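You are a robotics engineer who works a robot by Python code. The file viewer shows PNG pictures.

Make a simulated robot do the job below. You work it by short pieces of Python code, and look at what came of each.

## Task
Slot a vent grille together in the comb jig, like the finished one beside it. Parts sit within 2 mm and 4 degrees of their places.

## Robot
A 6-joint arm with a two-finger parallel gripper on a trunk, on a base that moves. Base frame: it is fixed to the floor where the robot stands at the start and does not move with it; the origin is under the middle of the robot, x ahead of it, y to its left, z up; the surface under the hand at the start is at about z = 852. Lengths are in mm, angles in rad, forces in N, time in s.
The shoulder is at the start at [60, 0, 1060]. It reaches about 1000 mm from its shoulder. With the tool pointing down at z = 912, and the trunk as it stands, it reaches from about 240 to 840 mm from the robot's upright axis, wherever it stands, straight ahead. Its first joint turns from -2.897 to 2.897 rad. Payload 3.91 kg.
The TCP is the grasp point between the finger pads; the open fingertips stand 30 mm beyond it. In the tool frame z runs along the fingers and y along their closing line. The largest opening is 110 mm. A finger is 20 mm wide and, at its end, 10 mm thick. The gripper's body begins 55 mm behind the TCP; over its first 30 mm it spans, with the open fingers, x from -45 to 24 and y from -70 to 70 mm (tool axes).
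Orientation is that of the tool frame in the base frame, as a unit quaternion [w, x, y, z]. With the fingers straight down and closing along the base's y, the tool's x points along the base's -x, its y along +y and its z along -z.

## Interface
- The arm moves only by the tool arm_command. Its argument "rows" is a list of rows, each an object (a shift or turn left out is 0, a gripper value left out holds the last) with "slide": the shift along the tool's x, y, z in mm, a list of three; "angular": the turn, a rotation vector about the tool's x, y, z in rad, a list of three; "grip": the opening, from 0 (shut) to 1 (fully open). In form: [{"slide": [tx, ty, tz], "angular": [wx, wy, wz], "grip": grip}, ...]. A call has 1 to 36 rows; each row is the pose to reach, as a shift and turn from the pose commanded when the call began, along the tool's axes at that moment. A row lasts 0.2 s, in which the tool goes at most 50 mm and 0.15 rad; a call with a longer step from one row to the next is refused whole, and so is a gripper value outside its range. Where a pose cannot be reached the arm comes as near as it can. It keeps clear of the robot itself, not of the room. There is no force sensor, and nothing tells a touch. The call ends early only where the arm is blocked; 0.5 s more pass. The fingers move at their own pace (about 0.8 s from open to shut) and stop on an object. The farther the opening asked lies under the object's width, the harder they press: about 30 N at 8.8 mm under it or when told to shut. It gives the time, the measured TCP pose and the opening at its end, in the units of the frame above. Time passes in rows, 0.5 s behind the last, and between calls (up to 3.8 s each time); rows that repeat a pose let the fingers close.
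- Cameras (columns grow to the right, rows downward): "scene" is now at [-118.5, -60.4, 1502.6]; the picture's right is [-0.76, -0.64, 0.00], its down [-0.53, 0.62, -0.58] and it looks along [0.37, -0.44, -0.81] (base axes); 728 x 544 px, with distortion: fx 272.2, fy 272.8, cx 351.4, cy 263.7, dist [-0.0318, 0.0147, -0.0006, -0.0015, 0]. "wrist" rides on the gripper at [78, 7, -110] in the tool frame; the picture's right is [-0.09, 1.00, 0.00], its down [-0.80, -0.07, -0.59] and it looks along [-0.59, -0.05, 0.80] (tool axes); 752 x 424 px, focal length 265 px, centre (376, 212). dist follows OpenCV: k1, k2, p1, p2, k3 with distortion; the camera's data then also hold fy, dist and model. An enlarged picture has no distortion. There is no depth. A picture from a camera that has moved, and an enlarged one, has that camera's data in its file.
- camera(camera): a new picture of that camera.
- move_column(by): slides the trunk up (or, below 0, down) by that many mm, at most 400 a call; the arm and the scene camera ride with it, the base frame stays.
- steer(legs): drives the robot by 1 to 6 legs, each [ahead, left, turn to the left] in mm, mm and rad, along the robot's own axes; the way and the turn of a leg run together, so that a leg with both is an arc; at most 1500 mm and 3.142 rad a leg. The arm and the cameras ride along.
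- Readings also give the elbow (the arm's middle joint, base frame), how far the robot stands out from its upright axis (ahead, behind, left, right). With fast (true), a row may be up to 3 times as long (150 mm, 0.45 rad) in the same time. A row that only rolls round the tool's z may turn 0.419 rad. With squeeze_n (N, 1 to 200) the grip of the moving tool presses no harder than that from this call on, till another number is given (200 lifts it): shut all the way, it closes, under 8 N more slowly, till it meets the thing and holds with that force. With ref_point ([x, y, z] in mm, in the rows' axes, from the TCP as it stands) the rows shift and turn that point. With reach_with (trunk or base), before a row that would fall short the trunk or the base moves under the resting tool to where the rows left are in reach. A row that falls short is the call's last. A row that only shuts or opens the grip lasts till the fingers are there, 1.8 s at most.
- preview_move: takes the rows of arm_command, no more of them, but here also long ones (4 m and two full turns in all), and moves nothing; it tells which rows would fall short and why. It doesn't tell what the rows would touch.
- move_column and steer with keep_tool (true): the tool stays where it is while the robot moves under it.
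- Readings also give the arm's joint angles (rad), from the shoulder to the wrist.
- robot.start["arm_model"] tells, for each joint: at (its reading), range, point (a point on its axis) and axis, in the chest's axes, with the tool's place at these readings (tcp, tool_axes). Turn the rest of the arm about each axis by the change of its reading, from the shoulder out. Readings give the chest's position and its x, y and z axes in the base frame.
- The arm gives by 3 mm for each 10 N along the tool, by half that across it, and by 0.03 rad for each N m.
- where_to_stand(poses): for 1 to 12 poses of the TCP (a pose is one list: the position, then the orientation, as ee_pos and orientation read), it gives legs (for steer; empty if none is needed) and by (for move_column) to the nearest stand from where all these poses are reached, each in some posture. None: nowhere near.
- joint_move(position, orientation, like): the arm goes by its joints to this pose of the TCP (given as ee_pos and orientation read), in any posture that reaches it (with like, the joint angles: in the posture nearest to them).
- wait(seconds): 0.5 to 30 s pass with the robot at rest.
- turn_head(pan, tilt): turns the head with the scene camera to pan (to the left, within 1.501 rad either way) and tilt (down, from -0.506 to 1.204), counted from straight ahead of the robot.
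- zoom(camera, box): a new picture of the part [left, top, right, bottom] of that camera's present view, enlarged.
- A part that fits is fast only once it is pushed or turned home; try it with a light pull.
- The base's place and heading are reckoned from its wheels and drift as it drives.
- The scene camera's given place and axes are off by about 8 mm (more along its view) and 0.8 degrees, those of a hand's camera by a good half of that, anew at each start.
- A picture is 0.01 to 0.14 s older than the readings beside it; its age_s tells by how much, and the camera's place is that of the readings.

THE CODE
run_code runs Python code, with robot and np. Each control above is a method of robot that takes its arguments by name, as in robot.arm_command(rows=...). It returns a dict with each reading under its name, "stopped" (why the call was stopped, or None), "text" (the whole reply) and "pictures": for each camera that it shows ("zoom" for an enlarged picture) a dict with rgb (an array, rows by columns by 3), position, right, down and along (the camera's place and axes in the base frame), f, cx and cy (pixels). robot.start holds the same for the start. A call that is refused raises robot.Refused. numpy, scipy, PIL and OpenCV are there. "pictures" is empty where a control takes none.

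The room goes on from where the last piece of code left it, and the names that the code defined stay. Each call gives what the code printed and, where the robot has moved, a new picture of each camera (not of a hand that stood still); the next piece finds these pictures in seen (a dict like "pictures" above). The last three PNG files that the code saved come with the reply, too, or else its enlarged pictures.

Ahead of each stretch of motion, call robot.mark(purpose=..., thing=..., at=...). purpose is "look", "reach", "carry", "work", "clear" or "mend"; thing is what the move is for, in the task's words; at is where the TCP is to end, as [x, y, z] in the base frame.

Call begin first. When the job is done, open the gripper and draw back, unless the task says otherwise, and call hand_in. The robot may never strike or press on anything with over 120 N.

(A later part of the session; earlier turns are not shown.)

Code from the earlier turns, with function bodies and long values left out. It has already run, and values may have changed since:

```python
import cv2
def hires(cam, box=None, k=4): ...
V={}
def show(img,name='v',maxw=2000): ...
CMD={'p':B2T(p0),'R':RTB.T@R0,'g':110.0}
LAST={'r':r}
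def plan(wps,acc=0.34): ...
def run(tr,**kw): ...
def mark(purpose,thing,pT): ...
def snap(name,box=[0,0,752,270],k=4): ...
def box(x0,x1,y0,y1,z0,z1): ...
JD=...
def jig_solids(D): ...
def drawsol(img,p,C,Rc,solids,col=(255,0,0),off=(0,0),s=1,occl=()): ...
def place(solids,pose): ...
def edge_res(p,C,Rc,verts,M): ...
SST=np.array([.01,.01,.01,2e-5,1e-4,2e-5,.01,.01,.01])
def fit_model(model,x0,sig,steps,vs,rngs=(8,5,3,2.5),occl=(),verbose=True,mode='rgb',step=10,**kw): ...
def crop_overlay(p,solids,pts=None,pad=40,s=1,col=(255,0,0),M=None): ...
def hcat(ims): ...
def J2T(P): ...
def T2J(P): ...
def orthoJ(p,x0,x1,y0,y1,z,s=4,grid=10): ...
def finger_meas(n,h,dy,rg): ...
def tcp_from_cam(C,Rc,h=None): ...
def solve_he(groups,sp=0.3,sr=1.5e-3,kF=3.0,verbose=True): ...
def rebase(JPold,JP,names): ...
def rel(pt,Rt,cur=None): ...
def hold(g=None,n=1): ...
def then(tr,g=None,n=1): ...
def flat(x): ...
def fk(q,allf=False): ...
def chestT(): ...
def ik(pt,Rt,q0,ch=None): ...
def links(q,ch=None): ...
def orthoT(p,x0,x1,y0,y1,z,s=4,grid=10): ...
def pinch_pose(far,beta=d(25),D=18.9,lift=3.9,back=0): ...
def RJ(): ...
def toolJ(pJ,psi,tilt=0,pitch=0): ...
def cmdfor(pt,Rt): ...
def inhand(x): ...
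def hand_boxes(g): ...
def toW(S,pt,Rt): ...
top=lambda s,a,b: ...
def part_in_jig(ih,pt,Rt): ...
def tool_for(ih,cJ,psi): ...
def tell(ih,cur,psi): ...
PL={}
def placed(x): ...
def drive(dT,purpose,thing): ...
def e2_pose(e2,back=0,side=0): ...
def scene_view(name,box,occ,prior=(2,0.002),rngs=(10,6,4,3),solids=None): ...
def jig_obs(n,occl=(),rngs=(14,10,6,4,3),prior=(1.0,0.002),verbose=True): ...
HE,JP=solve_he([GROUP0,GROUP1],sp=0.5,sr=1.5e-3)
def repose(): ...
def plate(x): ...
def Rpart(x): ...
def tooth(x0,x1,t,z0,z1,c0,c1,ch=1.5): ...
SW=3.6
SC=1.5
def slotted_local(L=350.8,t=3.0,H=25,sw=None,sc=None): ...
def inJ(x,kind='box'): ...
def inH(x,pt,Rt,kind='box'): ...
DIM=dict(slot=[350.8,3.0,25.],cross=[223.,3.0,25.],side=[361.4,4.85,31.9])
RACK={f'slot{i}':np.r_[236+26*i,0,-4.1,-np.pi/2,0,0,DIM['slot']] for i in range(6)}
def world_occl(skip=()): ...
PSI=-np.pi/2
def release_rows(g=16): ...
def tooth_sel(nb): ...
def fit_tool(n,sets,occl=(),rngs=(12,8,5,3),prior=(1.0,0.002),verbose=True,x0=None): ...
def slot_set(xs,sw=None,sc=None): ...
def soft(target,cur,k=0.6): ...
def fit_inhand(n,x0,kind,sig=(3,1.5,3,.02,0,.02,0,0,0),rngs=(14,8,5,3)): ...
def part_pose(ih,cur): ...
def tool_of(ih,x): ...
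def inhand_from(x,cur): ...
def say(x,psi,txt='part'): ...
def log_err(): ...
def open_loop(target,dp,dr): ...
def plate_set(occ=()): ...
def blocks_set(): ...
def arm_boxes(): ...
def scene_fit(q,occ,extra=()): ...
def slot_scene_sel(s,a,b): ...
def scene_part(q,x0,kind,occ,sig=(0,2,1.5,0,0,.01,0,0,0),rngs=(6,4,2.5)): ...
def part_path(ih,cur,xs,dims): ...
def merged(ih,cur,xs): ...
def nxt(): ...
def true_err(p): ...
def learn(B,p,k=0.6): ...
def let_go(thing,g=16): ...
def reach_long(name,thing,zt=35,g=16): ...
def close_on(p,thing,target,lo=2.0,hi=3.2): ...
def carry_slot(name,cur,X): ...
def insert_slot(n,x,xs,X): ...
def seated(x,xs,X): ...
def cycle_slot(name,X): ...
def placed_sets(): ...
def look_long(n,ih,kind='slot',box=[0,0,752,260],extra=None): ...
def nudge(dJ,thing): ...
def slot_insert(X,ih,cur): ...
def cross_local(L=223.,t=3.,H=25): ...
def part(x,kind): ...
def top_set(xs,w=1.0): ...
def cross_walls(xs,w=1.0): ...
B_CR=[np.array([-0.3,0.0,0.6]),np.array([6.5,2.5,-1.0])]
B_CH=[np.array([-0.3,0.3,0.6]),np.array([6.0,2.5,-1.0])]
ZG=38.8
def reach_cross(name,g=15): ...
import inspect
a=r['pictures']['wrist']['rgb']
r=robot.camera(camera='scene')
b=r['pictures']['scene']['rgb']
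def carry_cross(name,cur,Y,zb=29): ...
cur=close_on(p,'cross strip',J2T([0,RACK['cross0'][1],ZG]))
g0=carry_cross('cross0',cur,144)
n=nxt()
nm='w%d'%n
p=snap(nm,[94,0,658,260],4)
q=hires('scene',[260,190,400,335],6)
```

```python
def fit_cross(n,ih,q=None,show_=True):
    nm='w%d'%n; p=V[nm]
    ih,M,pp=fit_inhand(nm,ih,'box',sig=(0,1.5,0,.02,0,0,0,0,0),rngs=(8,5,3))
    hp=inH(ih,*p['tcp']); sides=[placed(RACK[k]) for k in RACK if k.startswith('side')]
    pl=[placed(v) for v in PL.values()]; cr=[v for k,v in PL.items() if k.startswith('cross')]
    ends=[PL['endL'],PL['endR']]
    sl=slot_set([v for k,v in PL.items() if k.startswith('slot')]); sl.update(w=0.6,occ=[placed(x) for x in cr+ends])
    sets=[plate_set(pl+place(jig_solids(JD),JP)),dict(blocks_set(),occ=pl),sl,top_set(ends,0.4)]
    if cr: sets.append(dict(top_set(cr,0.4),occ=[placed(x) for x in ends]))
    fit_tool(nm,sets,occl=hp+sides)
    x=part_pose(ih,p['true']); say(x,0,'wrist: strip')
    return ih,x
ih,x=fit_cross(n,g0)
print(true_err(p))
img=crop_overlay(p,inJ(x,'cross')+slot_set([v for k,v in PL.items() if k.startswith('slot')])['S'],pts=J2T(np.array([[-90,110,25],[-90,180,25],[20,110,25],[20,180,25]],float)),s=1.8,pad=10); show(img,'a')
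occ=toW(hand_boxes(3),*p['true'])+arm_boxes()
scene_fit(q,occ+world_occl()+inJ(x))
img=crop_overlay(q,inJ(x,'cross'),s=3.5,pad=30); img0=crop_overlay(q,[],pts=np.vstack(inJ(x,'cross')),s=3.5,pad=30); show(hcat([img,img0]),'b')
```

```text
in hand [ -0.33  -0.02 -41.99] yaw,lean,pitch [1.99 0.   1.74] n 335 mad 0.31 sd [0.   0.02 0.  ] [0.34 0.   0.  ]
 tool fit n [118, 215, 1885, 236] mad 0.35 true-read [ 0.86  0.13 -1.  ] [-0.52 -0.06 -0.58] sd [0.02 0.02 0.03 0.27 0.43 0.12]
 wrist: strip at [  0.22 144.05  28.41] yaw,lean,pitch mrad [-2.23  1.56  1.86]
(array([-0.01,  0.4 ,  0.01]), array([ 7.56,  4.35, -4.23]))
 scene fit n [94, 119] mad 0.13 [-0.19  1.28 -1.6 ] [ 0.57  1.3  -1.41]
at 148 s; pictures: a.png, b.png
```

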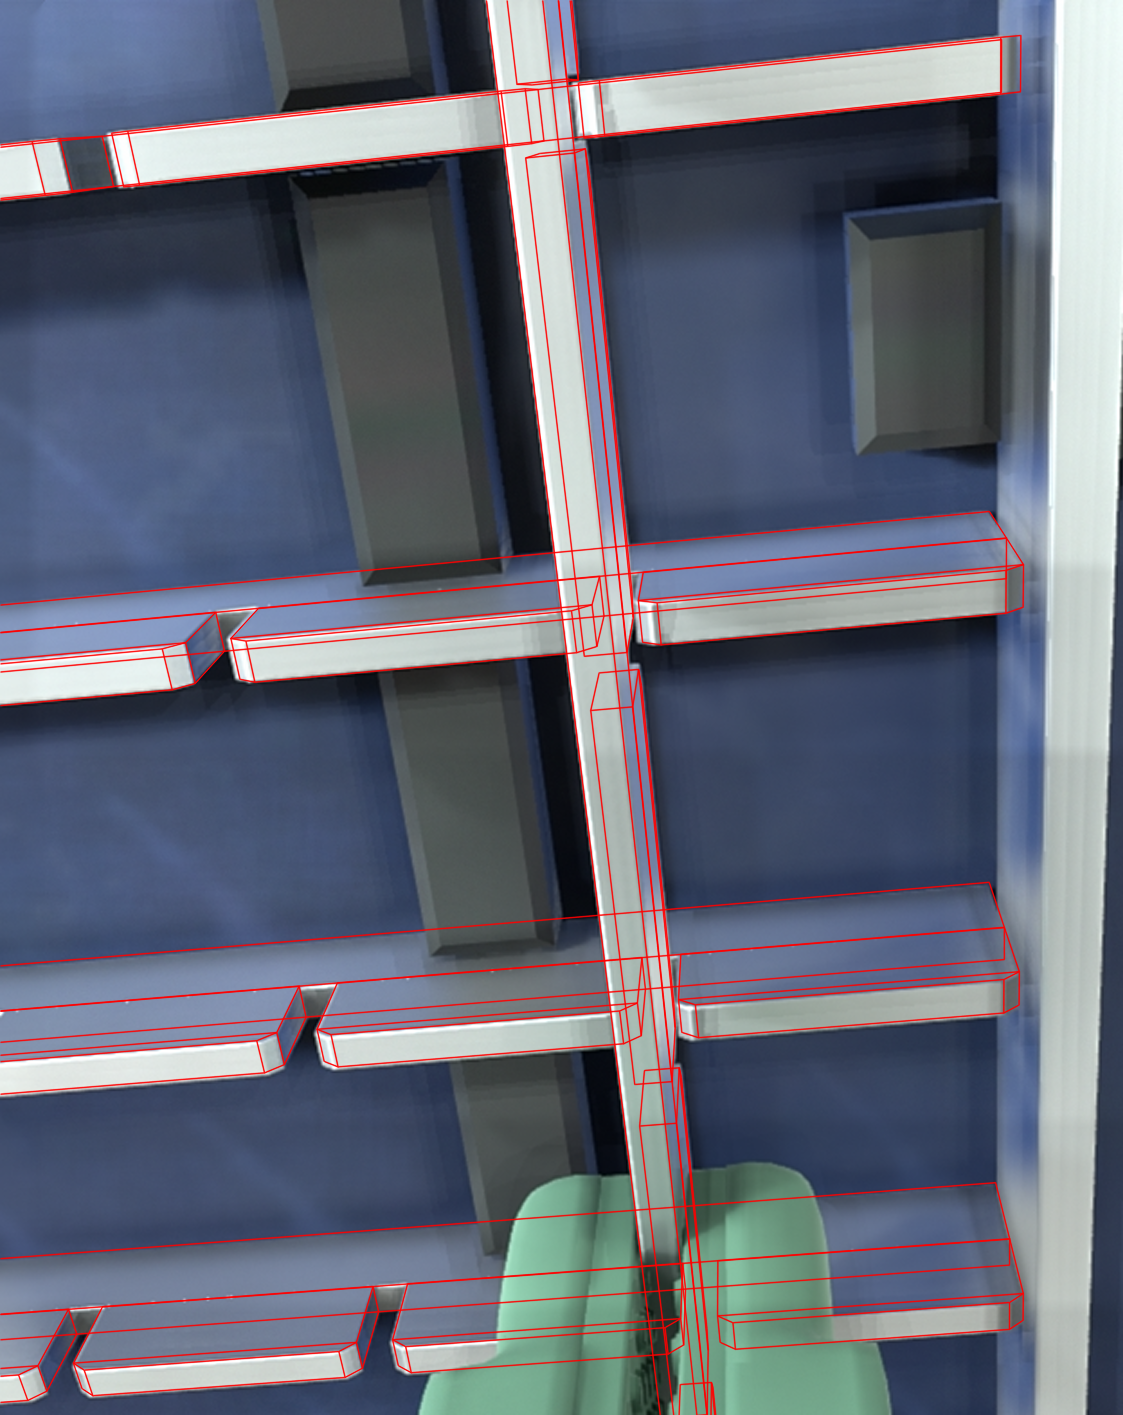

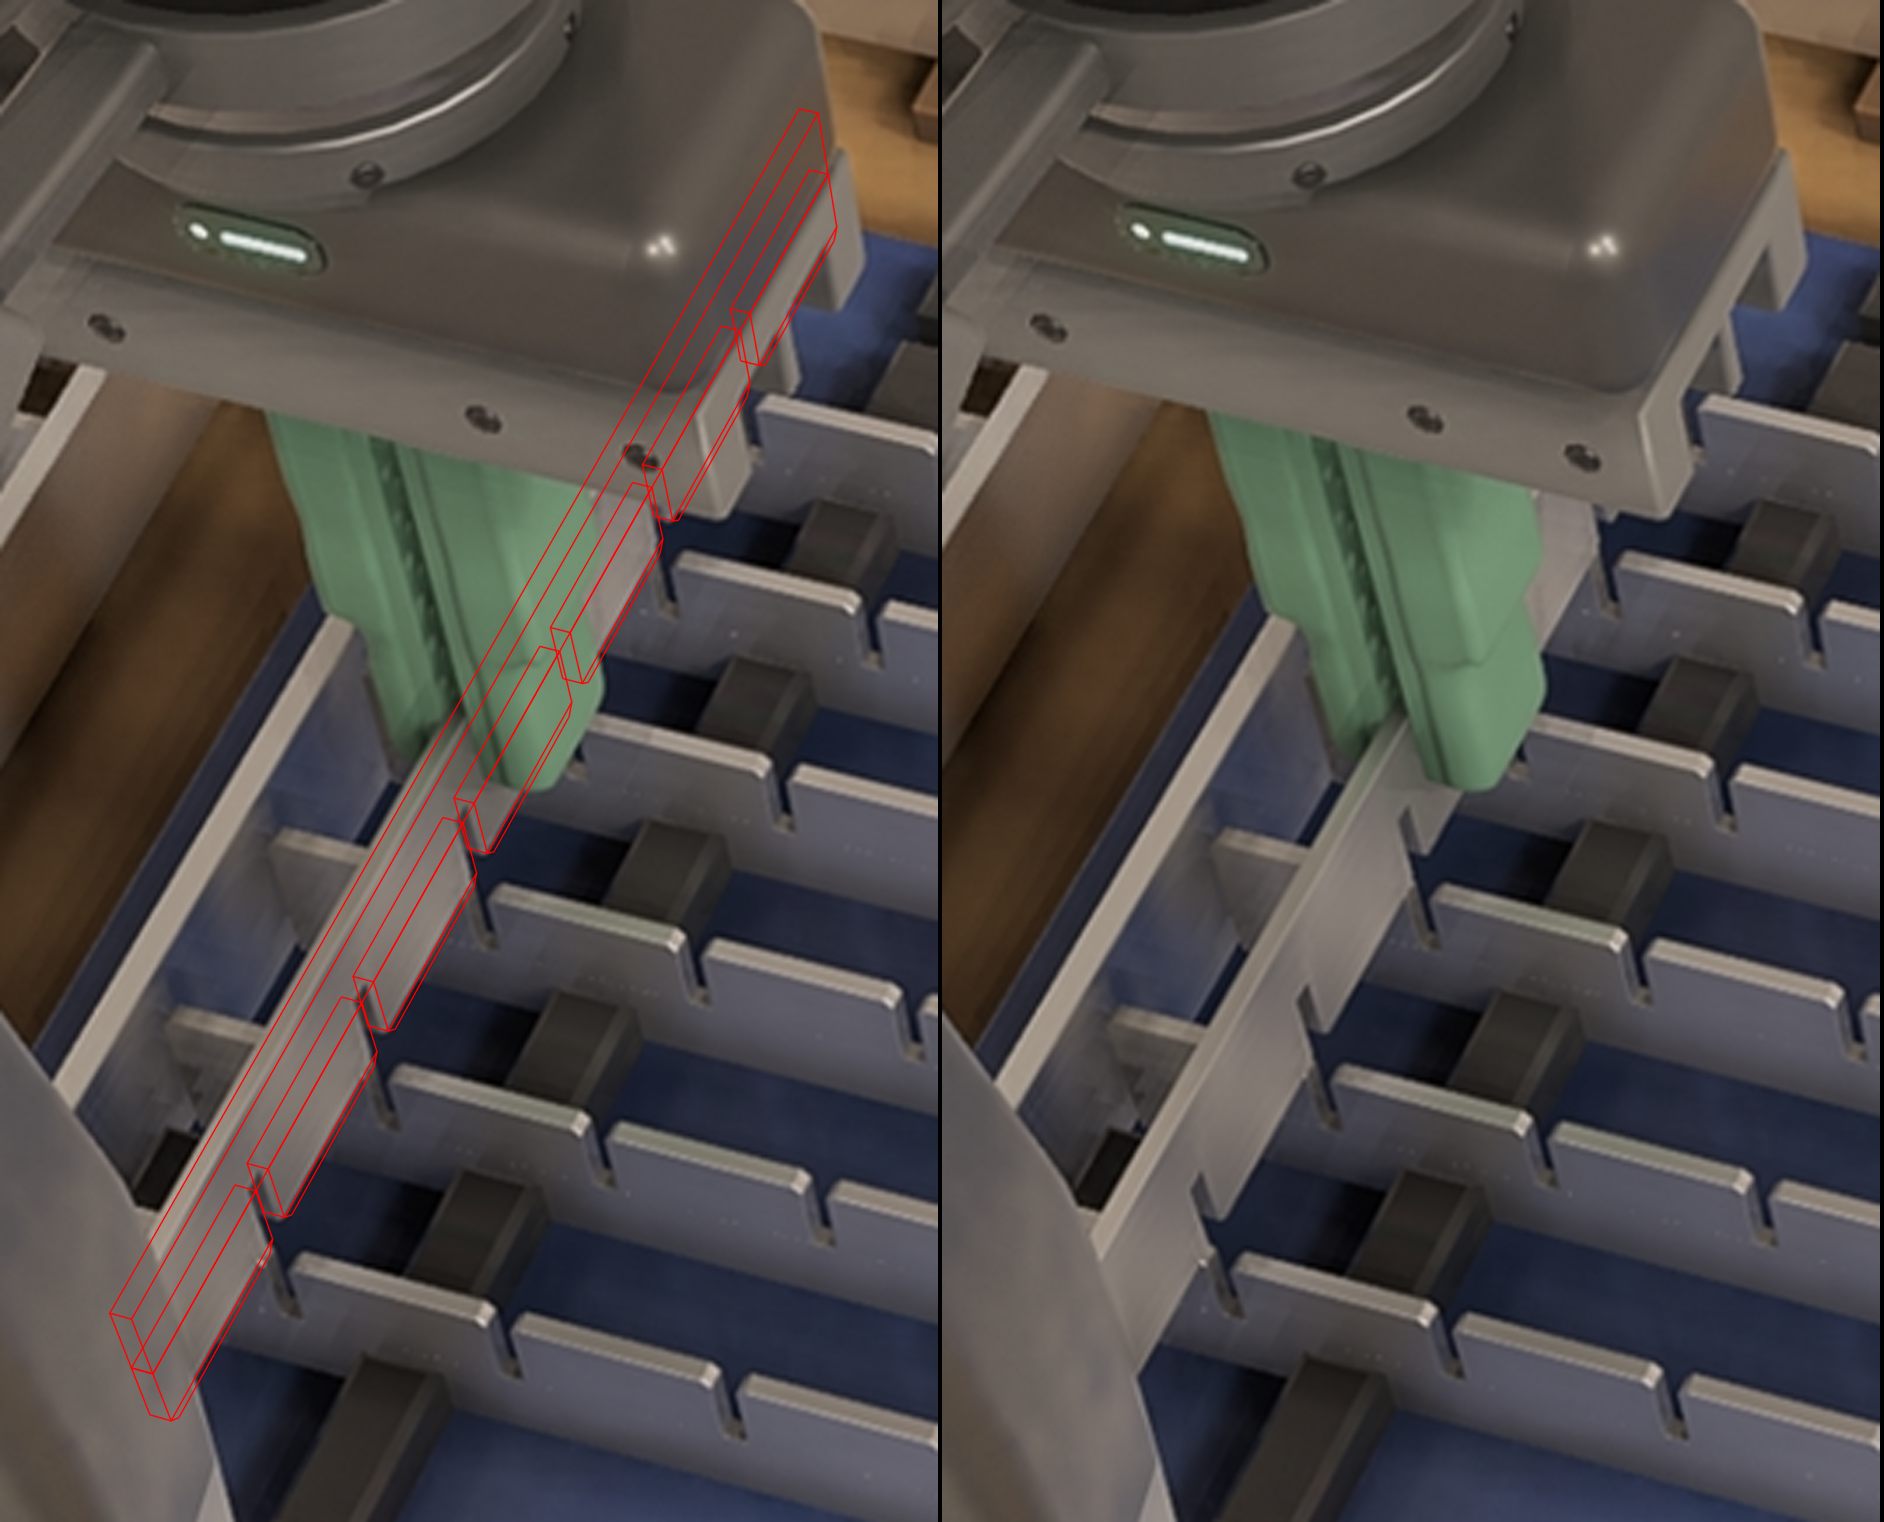

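```python
def cross_sel(s,a,b):
    if s%8==7: return (a,b) in ((4,5),(6,7),(4,7),(5,6))
    return (a,b) in ((0,4),(1,5),(2,6),(3,7),(0,1),(2,3))
def scene_cross(q,x0,occ,sig=(1.0,0,1.0,0,0,.006,0,0,0),rngs=(5,3,2.5)):
    x,sd,Ms=fit_model(lambda x:inJ(x,'cross'),x0,sig,SST,[q],rngs=rngs,step=3,occl=occ,verbose=False,sel=cross_sel,sil=True,minlen=7,mode='lum',thr=4)
    if len(Ms[0])==0: print(' scene: nothing seen'); return x0,Ms[0],np.ones(9)*9
    rr=edge_res(q,*q['pose'],np.vstack(inJ(x,'cross')),Ms[0]); print(' scene part n',len(rr),'mad %.2f'%np.median(np.abs(rr)),'sd',sd[:3],sd[3:6]*1e3)
    return x,Ms[0],sd
xs,Mq,sd=scene_cross(q,x,occ+place(jig_solids(JD),JP)+world_occl())
say(xs,0,'scene: strip')
show(crop_overlay(q,[],pts=np.vstack(inJ(x,'cross')),s=4,pad=20,M=Mq),'b')
```

```text
scene: nothing seen
 scene: strip at [  0.22 144.05  28.41] yaw,lean,pitch mrad [-2.23  1.56  1.86]
at 148 s; pictures: b.png
```

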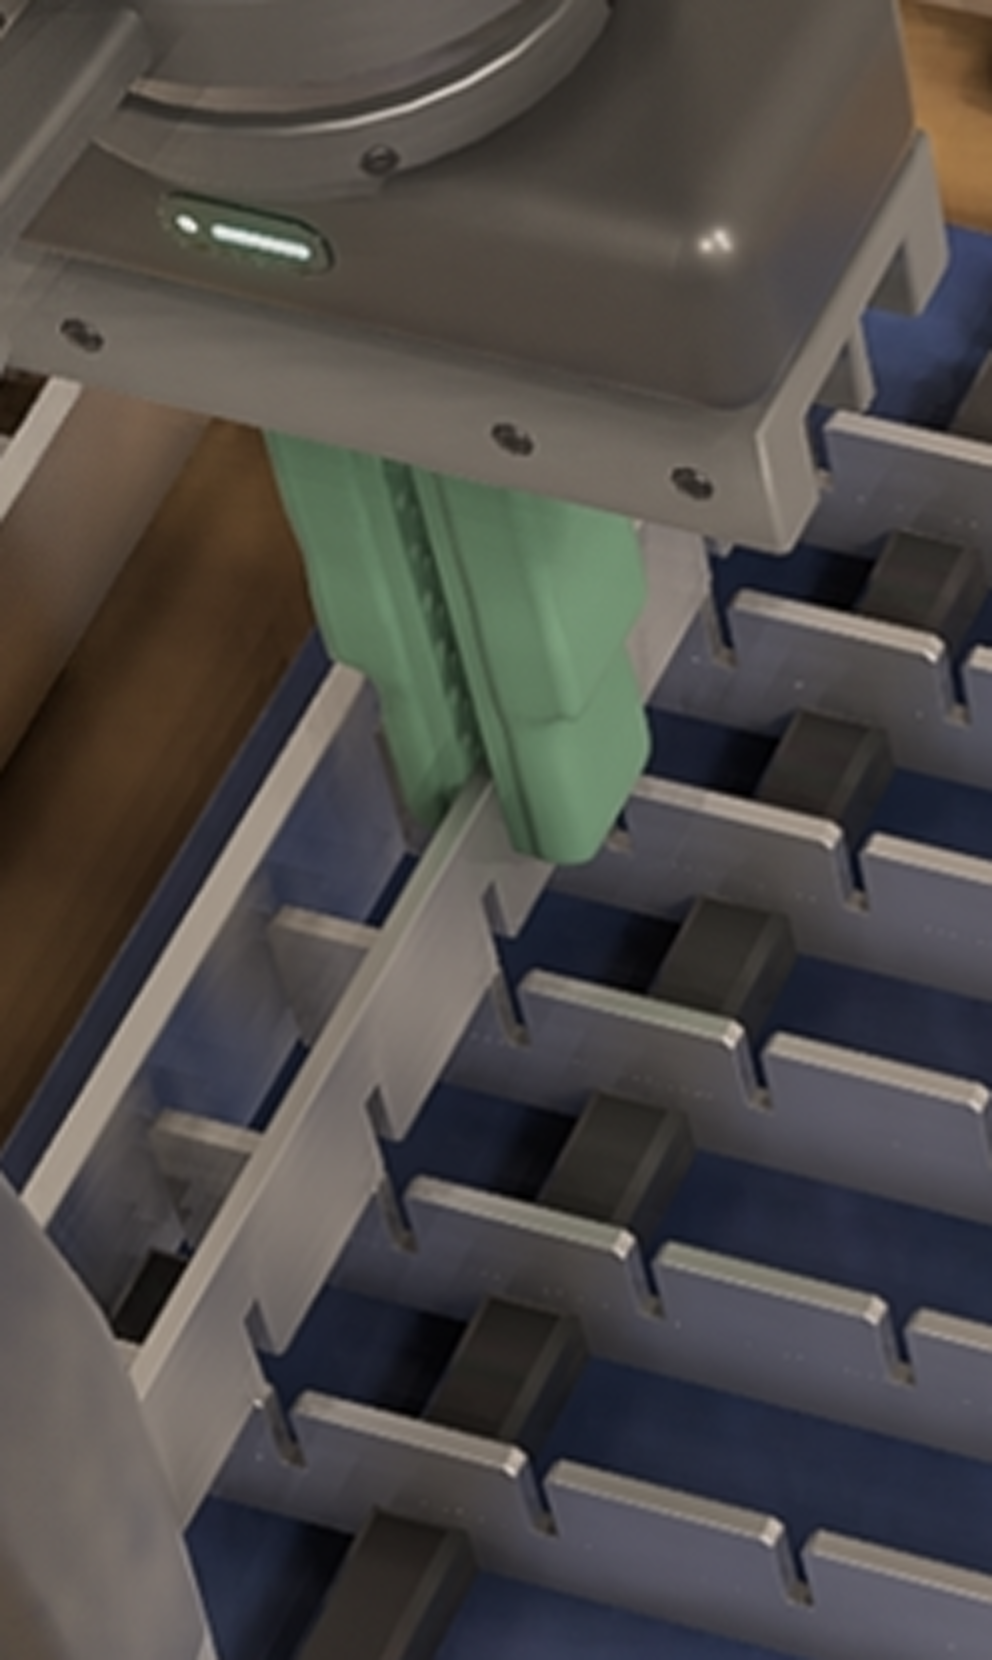

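```python
AB=arm_boxes()
img=q['rgb'].copy()
for b,c in zip(AB,[(255,0,0),(0,255,0),(0,0,255),(255,255,0)]): drawsol(img,q,*q['pose'],[b],c)
drawsol(img,q,*q['pose'],toW(hand_boxes(3),*p['true']),(0,255,255))
show(img,'a')
def arm_boxes(k=0.62):
    qq=LAST['r']['joint angles']; L=links(qq); c,Rc=chestT(); sh=c+Rc@np.array([60,0,0]); out=[]
    for a,b,h in ((sh-[0,0,200],sh,100),(sh,L['elbow'],75),(L['elbow'],L['foreEnd'],75),(L['foreEnd'],L['wrist'],55)):
        z=(b-a)/np.linalg.norm(b-a); x=np.cross(z,[0.3,0.9,0.1]); x/=np.linalg.norm(x); R=np.c_[x,np.cross(z,x),z]
        out.append(box(-h*k,h*k,-h*k,h*k,-40,np.linalg.norm(b-a)+40)@R.T+a)
    return out
for k in (0.7,0.62,0.55):
    occ=toW(hand_boxes(3),*p['true'])+arm_boxes(k)
    xs,Mq,sd=scene_cross(q,x,occ+place(jig_solids(JD),JP)+world_occl())
    say(xs,0,'scene: strip')
show(crop_overlay(q,[],pts=np.vstack(inJ(x,'cross')),s=4,pad=20,M=Mq),'b')
```

```text
scene: nothing seen
 scene: strip at [  0.22 144.05  28.41] yaw,lean,pitch mrad [-2.23  1.56  1.86]
 scene part n 21 mad 0.12 sd [0.64 0.   0.27] [0.  0.  5.8]
 scene: strip at [ -0.65 144.05  30.12] yaw,lean,pitch mrad [-2.23  1.56  2.92]
 scene part n 40 mad 0.07 sd [0.38 0.   0.26] [0.  0.  5.1]
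 scene: strip at [ -1.   144.05  30.14] yaw,lean,pitch mrad [-2.23  1.56  3.31]
at 148 s; pictures: a.png, b.png
```

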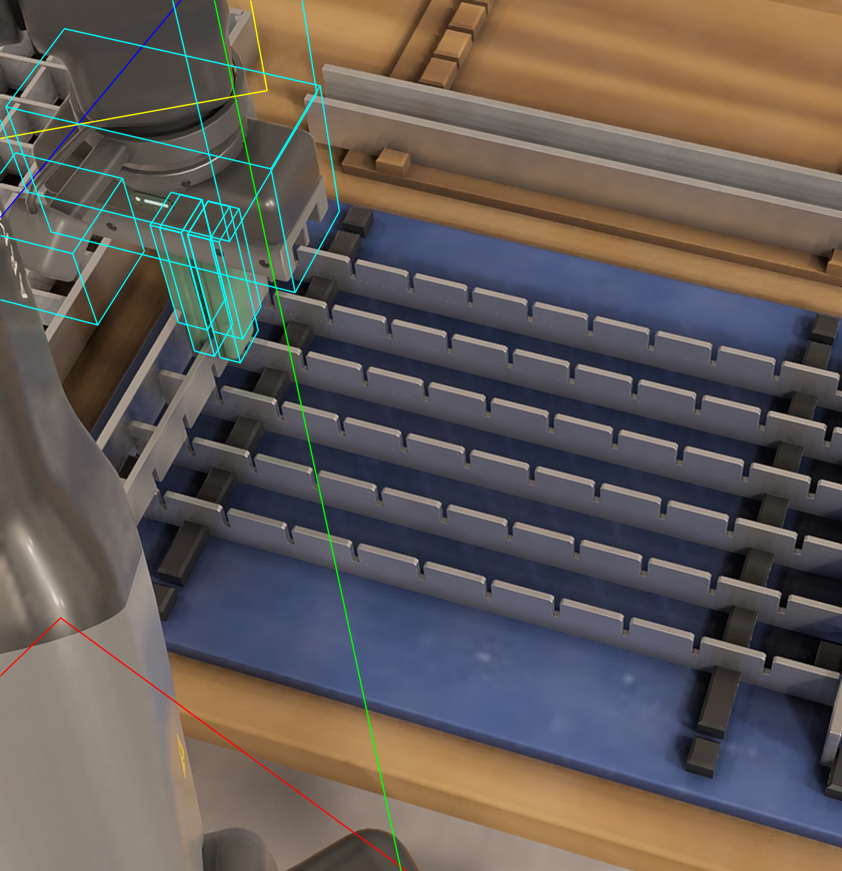

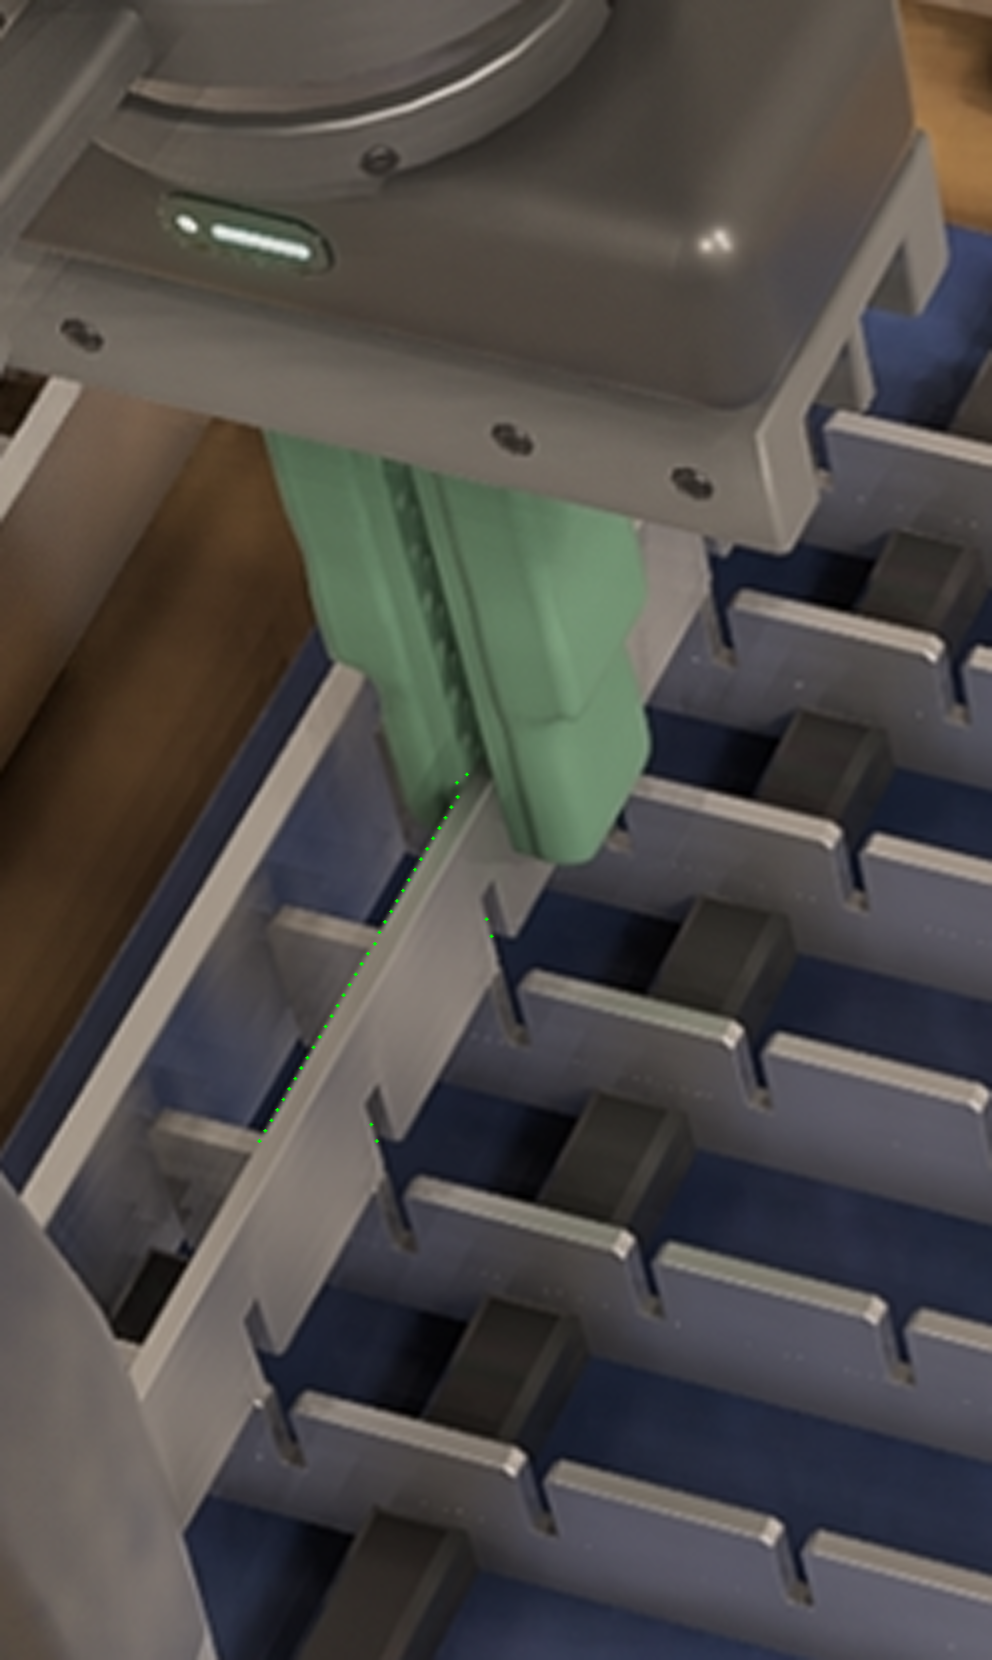

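```python
def cross_insert(Y,ih,cur,zend=-0.8):
    x=part_pose(ih,cur); k=0.35; a=x[3:6]*k   # leave a part of the small turn uncorrected (the arm overshoots tiny turns)
    return part_path(ih,cur,[([0,Y,25,*a],4.5,1.5),([0,Y,15,*a],7,2),([0,Y,10,*a],4.5,1),([0,Y,zend,*a],5,0)],DIM['cross'])
learn(B_CH,p)
tr=plan(cross_insert(144,ih,p['true'])); print(len(tr))
mark('carry','cross strip',tr[-1][0]); r=run(tr)
n=nxt(); nm='w%d'%n; p=snap(nm,[94,0,658,260],4)
ih2,x=fit_cross(n,ih); print(true_err(p))
q=hires('scene',[260,190,400,335],6); V['s%d'%n]=q
occ=toW(hand_boxes(3),*p['true'])+arm_boxes(0.6)
scene_fit(q,occ+world_occl()+inJ(x))
show(p['rgb'][:,500:1700],'a')
show(crop_overlay(q,[],pts=np.vstack(inJ(x,'cross')),s=4,pad=20),'b')
```

```text
true-cmd [-0.01  0.4   0.01] [ 7.56  4.35 -4.23]
6
t 150.4 stopped None tcp [420.42 531.95 894.4 ] err [-0.87  0.17  1.02] rot err mrad [ 9.08  5.62 -5.11] grip 2.2 J [0.302, 0.674, 0.0, 1.88, 0.0, 0.586, 0.572]
["joints allow a turn about the tool's z of: [2.443, -3.491]"]
 in hand [ -0.33  -0.02 -41.99] yaw,lean,pitch [1.96 0.   1.74] n 340 mad 0.43 sd [0.   0.02 0.  ] [0.35 0.   0.  ]
 tool fit n [118, 153, 1594, 227] mad 0.34 true-read [ 1.14  0.02 -0.29] [ 0.21 -0.62 -0.82] sd [0.01 0.02 0.02 0.27 0.51 0.12]
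 wrist: strip at [  0.24 143.86  -0.07] yaw,lean,pitch mrad [-2.51  2.29  1.3 ]
(array([0.27, 0.2 , 0.74]), array([ 9.3 ,  5.  , -5.92]))
 scene fit n [102, 137] mad 0.14 [-0.38  1.67 -1.52] [ 0.96  1.52 -1.77]
at 150 s; pictures: scene, wrist, a.png, b.png
```

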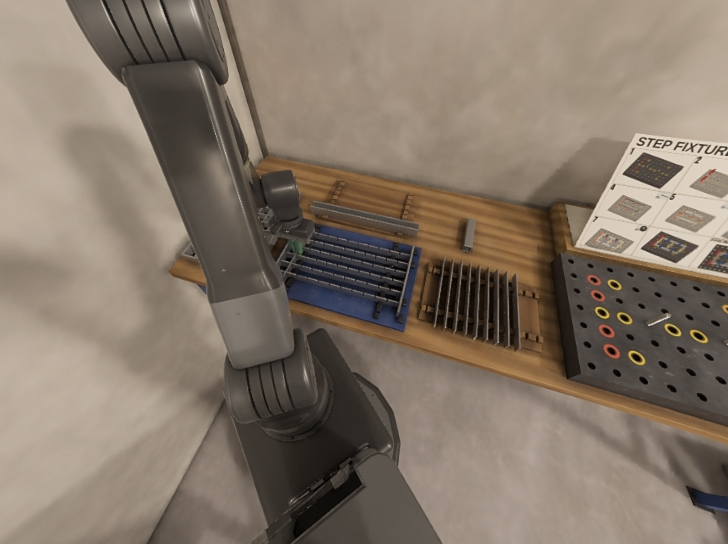

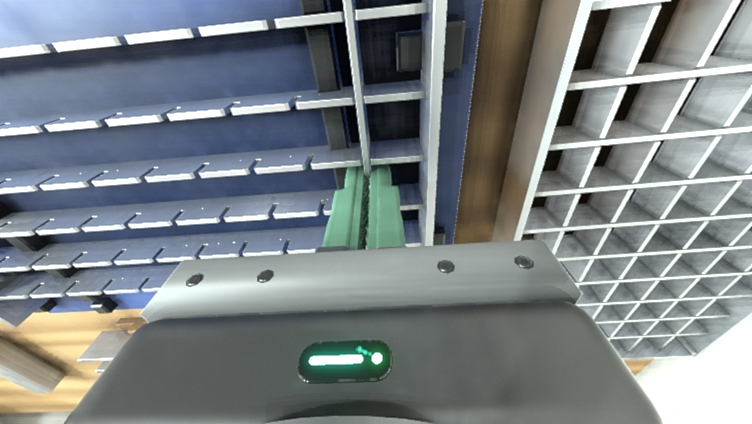

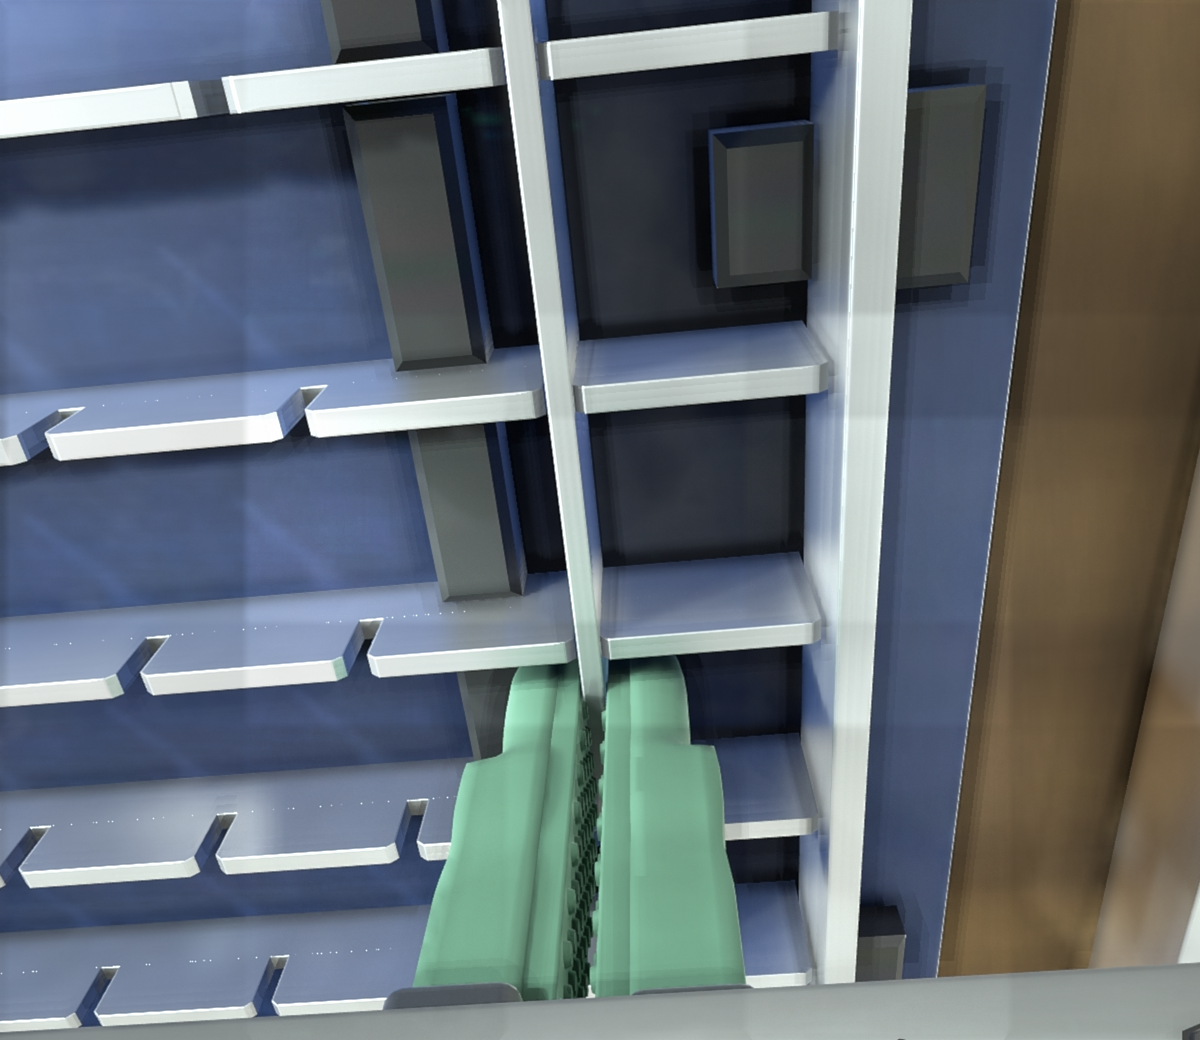

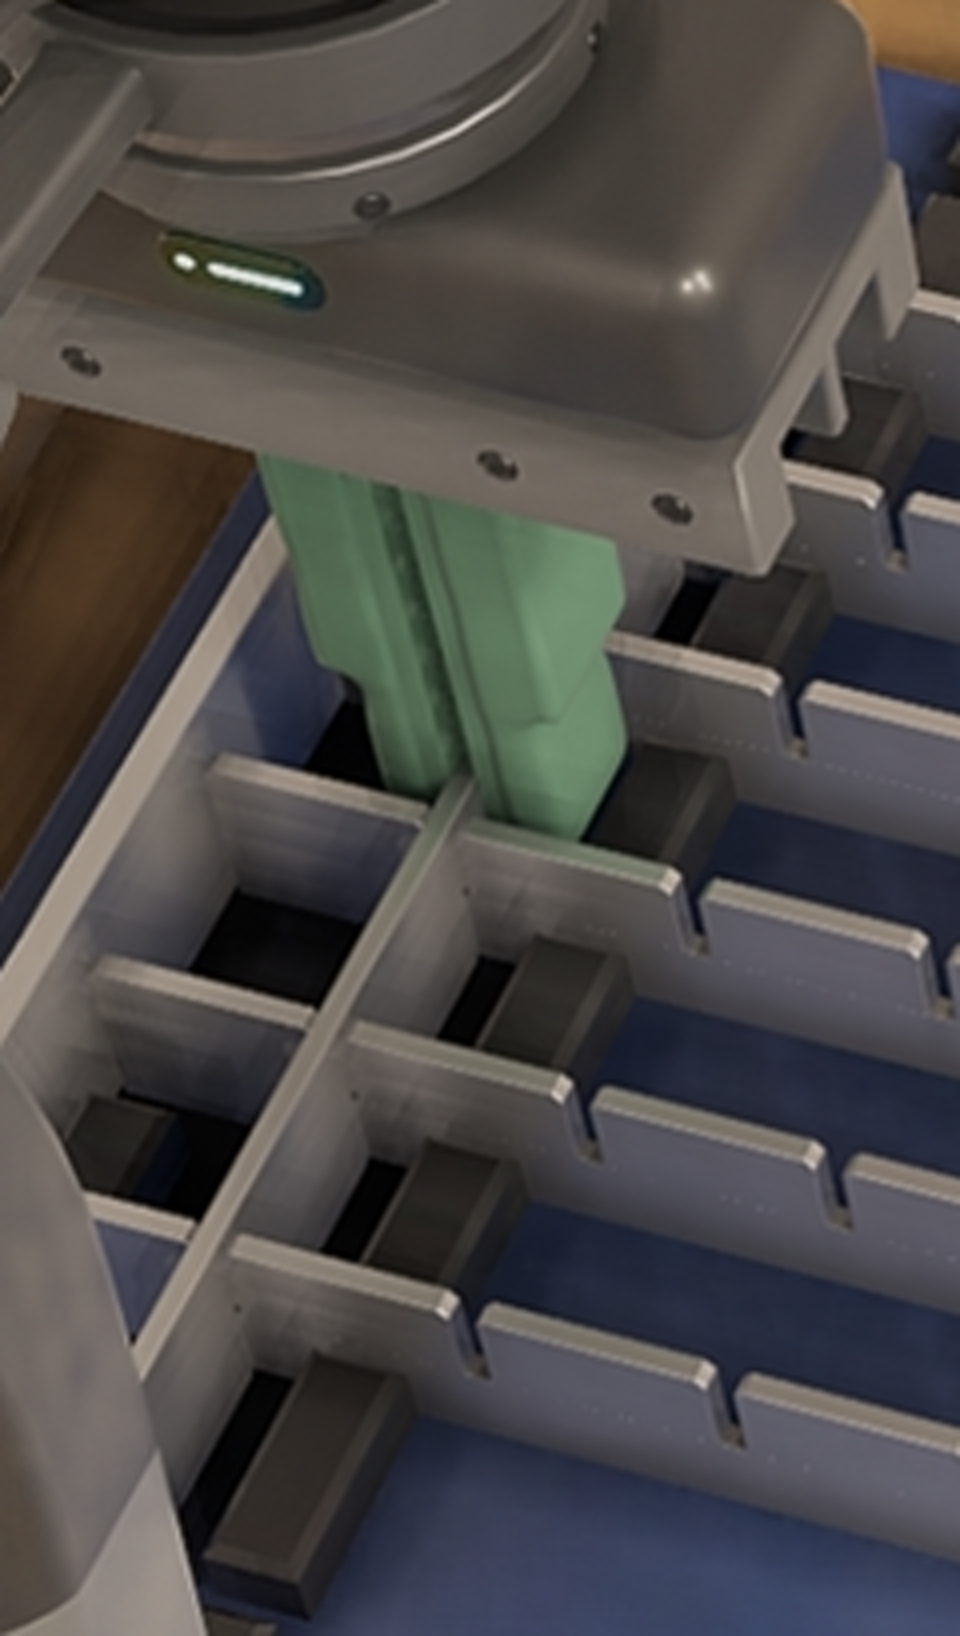

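```python
P0=CMD['p'].copy(); pre=V[nm]
tr=plan([dict(p=P0+[0,0,2.8],v=3)]); mark('work','cross strip',tr[-1][0]); r=run(tr)
n=nxt(); nm='w%d'%n; p=snap(nm,[94,0,658,260],4)
ih3,x=fit_cross(n,ih); print(true_err(p))
q2=hires('scene',[260,190,400,335],6); V['s%d'%n]=q2
scene_fit(q2,occ+world_occl()+inJ(x))
pts=J2T(np.array([[-85,120,0],[-85,180,30],[10,120,0],[10,180,30]],float))
show(hcat([crop_overlay(qq,[],pts=pts,s=4,pad=20) for qq in (q,q2)]),'b')
show(hcat([pre['rgb'][:800,850:1350],p['rgb'][:800,850:1350]]),'a')
```

```text
t 151.1 stopped None tcp [421.16 531.59 896.4 ] err [-0.13 -0.19  0.22] rot err mrad [ 9.08  5.62 -5.11] grip 2.2 J [0.3, 0.667, 0.0, 1.88, 0.0, 0.593, 0.572]
["joints allow a turn about the tool's z of: [2.443, -3.491]"]
 in hand [ -0.33  -0.03 -41.99] yaw,lean,pitch [1.88 0.   1.74] n 338 mad 0.44 sd [0.   0.02 0.  ] [0.36 0.   0.  ]
 tool fit n [118, 157, 1588, 226] mad 0.32 true-read [0.33 0.27 0.47] [ 0.59  0.47 -0.88] sd [0.01 0.02 0.03 0.28 0.52 0.12]
 wrist: strip at [  0.13 143.75   2.69] yaw,lean,pitch mrad [-2.64  2.67  2.39]
(array([0.2 , 0.08, 0.69]), array([ 9.68,  6.09, -5.99]))
 scene fit n [98, 137] mad 0.12 [-0.36  1.53 -1.66] [ 0.76  1.5  -1.72]
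at 151 s; pictures: scene, wrist, b.png, a.png
```

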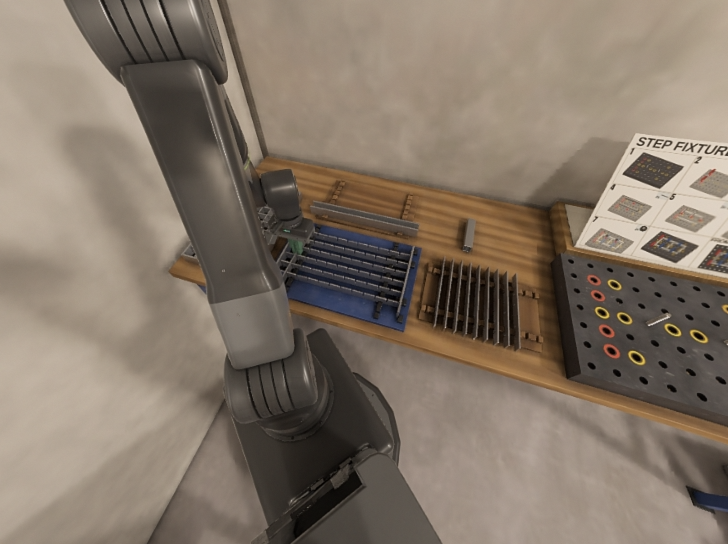

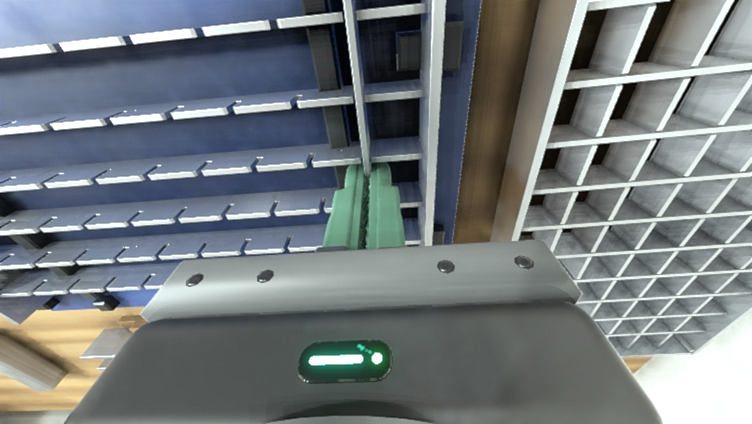

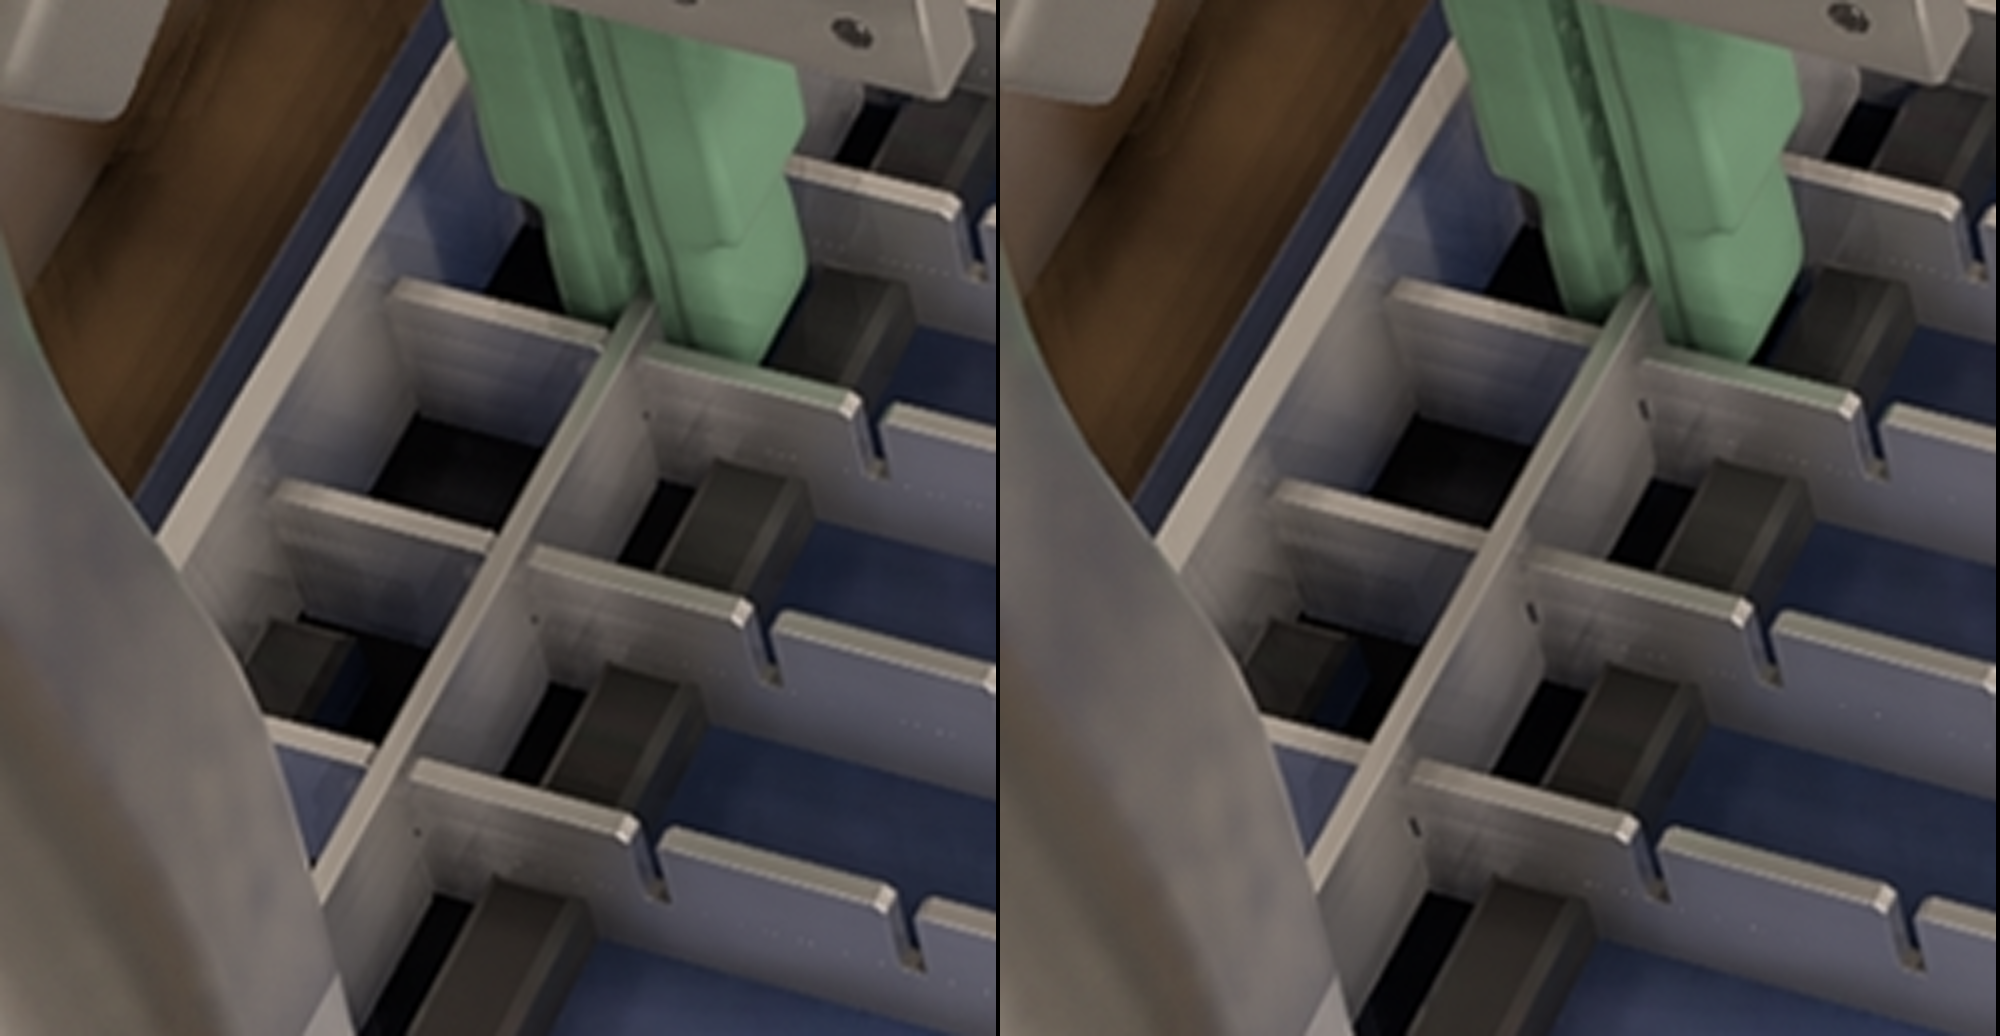

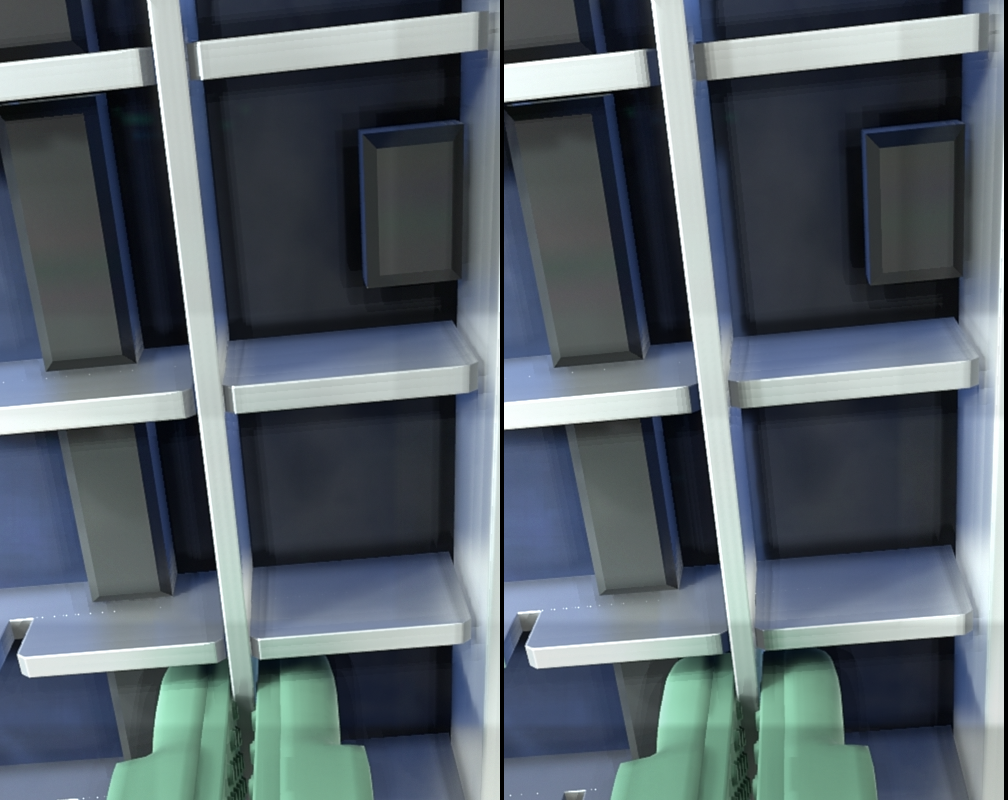

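```python
tr=plan([dict(p=P0+[0,0,-3.2],v=3)]); mark('work','cross strip',tr[-1][0]); r=run(tr)
n=nxt(); nm='w%d'%n; p=snap(nm,[94,0,658,260],4)
ih3,x=fit_cross(n,ih); print(true_err(p))
q3=hires('scene',[260,190,400,335],6); V['s%d'%n]=q3
scene_fit(q3,occ+world_occl()+inJ(x))
show(hcat([crop_overlay(qq,[],pts=pts,s=4,pad=20) for qq in (q,q3)]),'b')
show(hcat([pre['rgb'][:800,850:1350],p['rgb'][:800,850:1350]]),'a')
```

```text
t 151.9 stopped None tcp [421.16 532.37 893.1 ] err [-0.13  0.59  2.92] rot err mrad [ 9.08  5.62 -5.11] grip 2.2 J [0.3, 0.675, 0.0, 1.88, 0.0, 0.583, 0.572]
["joints allow a turn about the tool's z of: [2.443, -3.491]"]
 in hand [ -0.33  -0.02 -41.99] yaw,lean,pitch [1.84 0.   1.74] n 342 mad 0.48 sd [0.   0.02 0.  ] [0.35 0.   0.  ]
 tool fit n [118, 156, 1599, 226] mad 0.30 true-read [ 0.29 -0.48  0.48] [ 0.81 -0.   -0.88] sd [0.01 0.02 0.03 0.28 0.51 0.12]
 wrist: strip at [  0.12 143.81  -0.61] yaw,lean,pitch mrad [-2.68  2.88  1.91]
(array([0.16, 0.11, 3.4 ]), array([ 9.89,  5.62, -5.98]))
 scene fit n [101, 137] mad 0.13 [-0.3   1.64 -1.43] [ 0.97  1.45 -1.84]
at 152 s; pictures: scene, wrist, b.png, a.png
```

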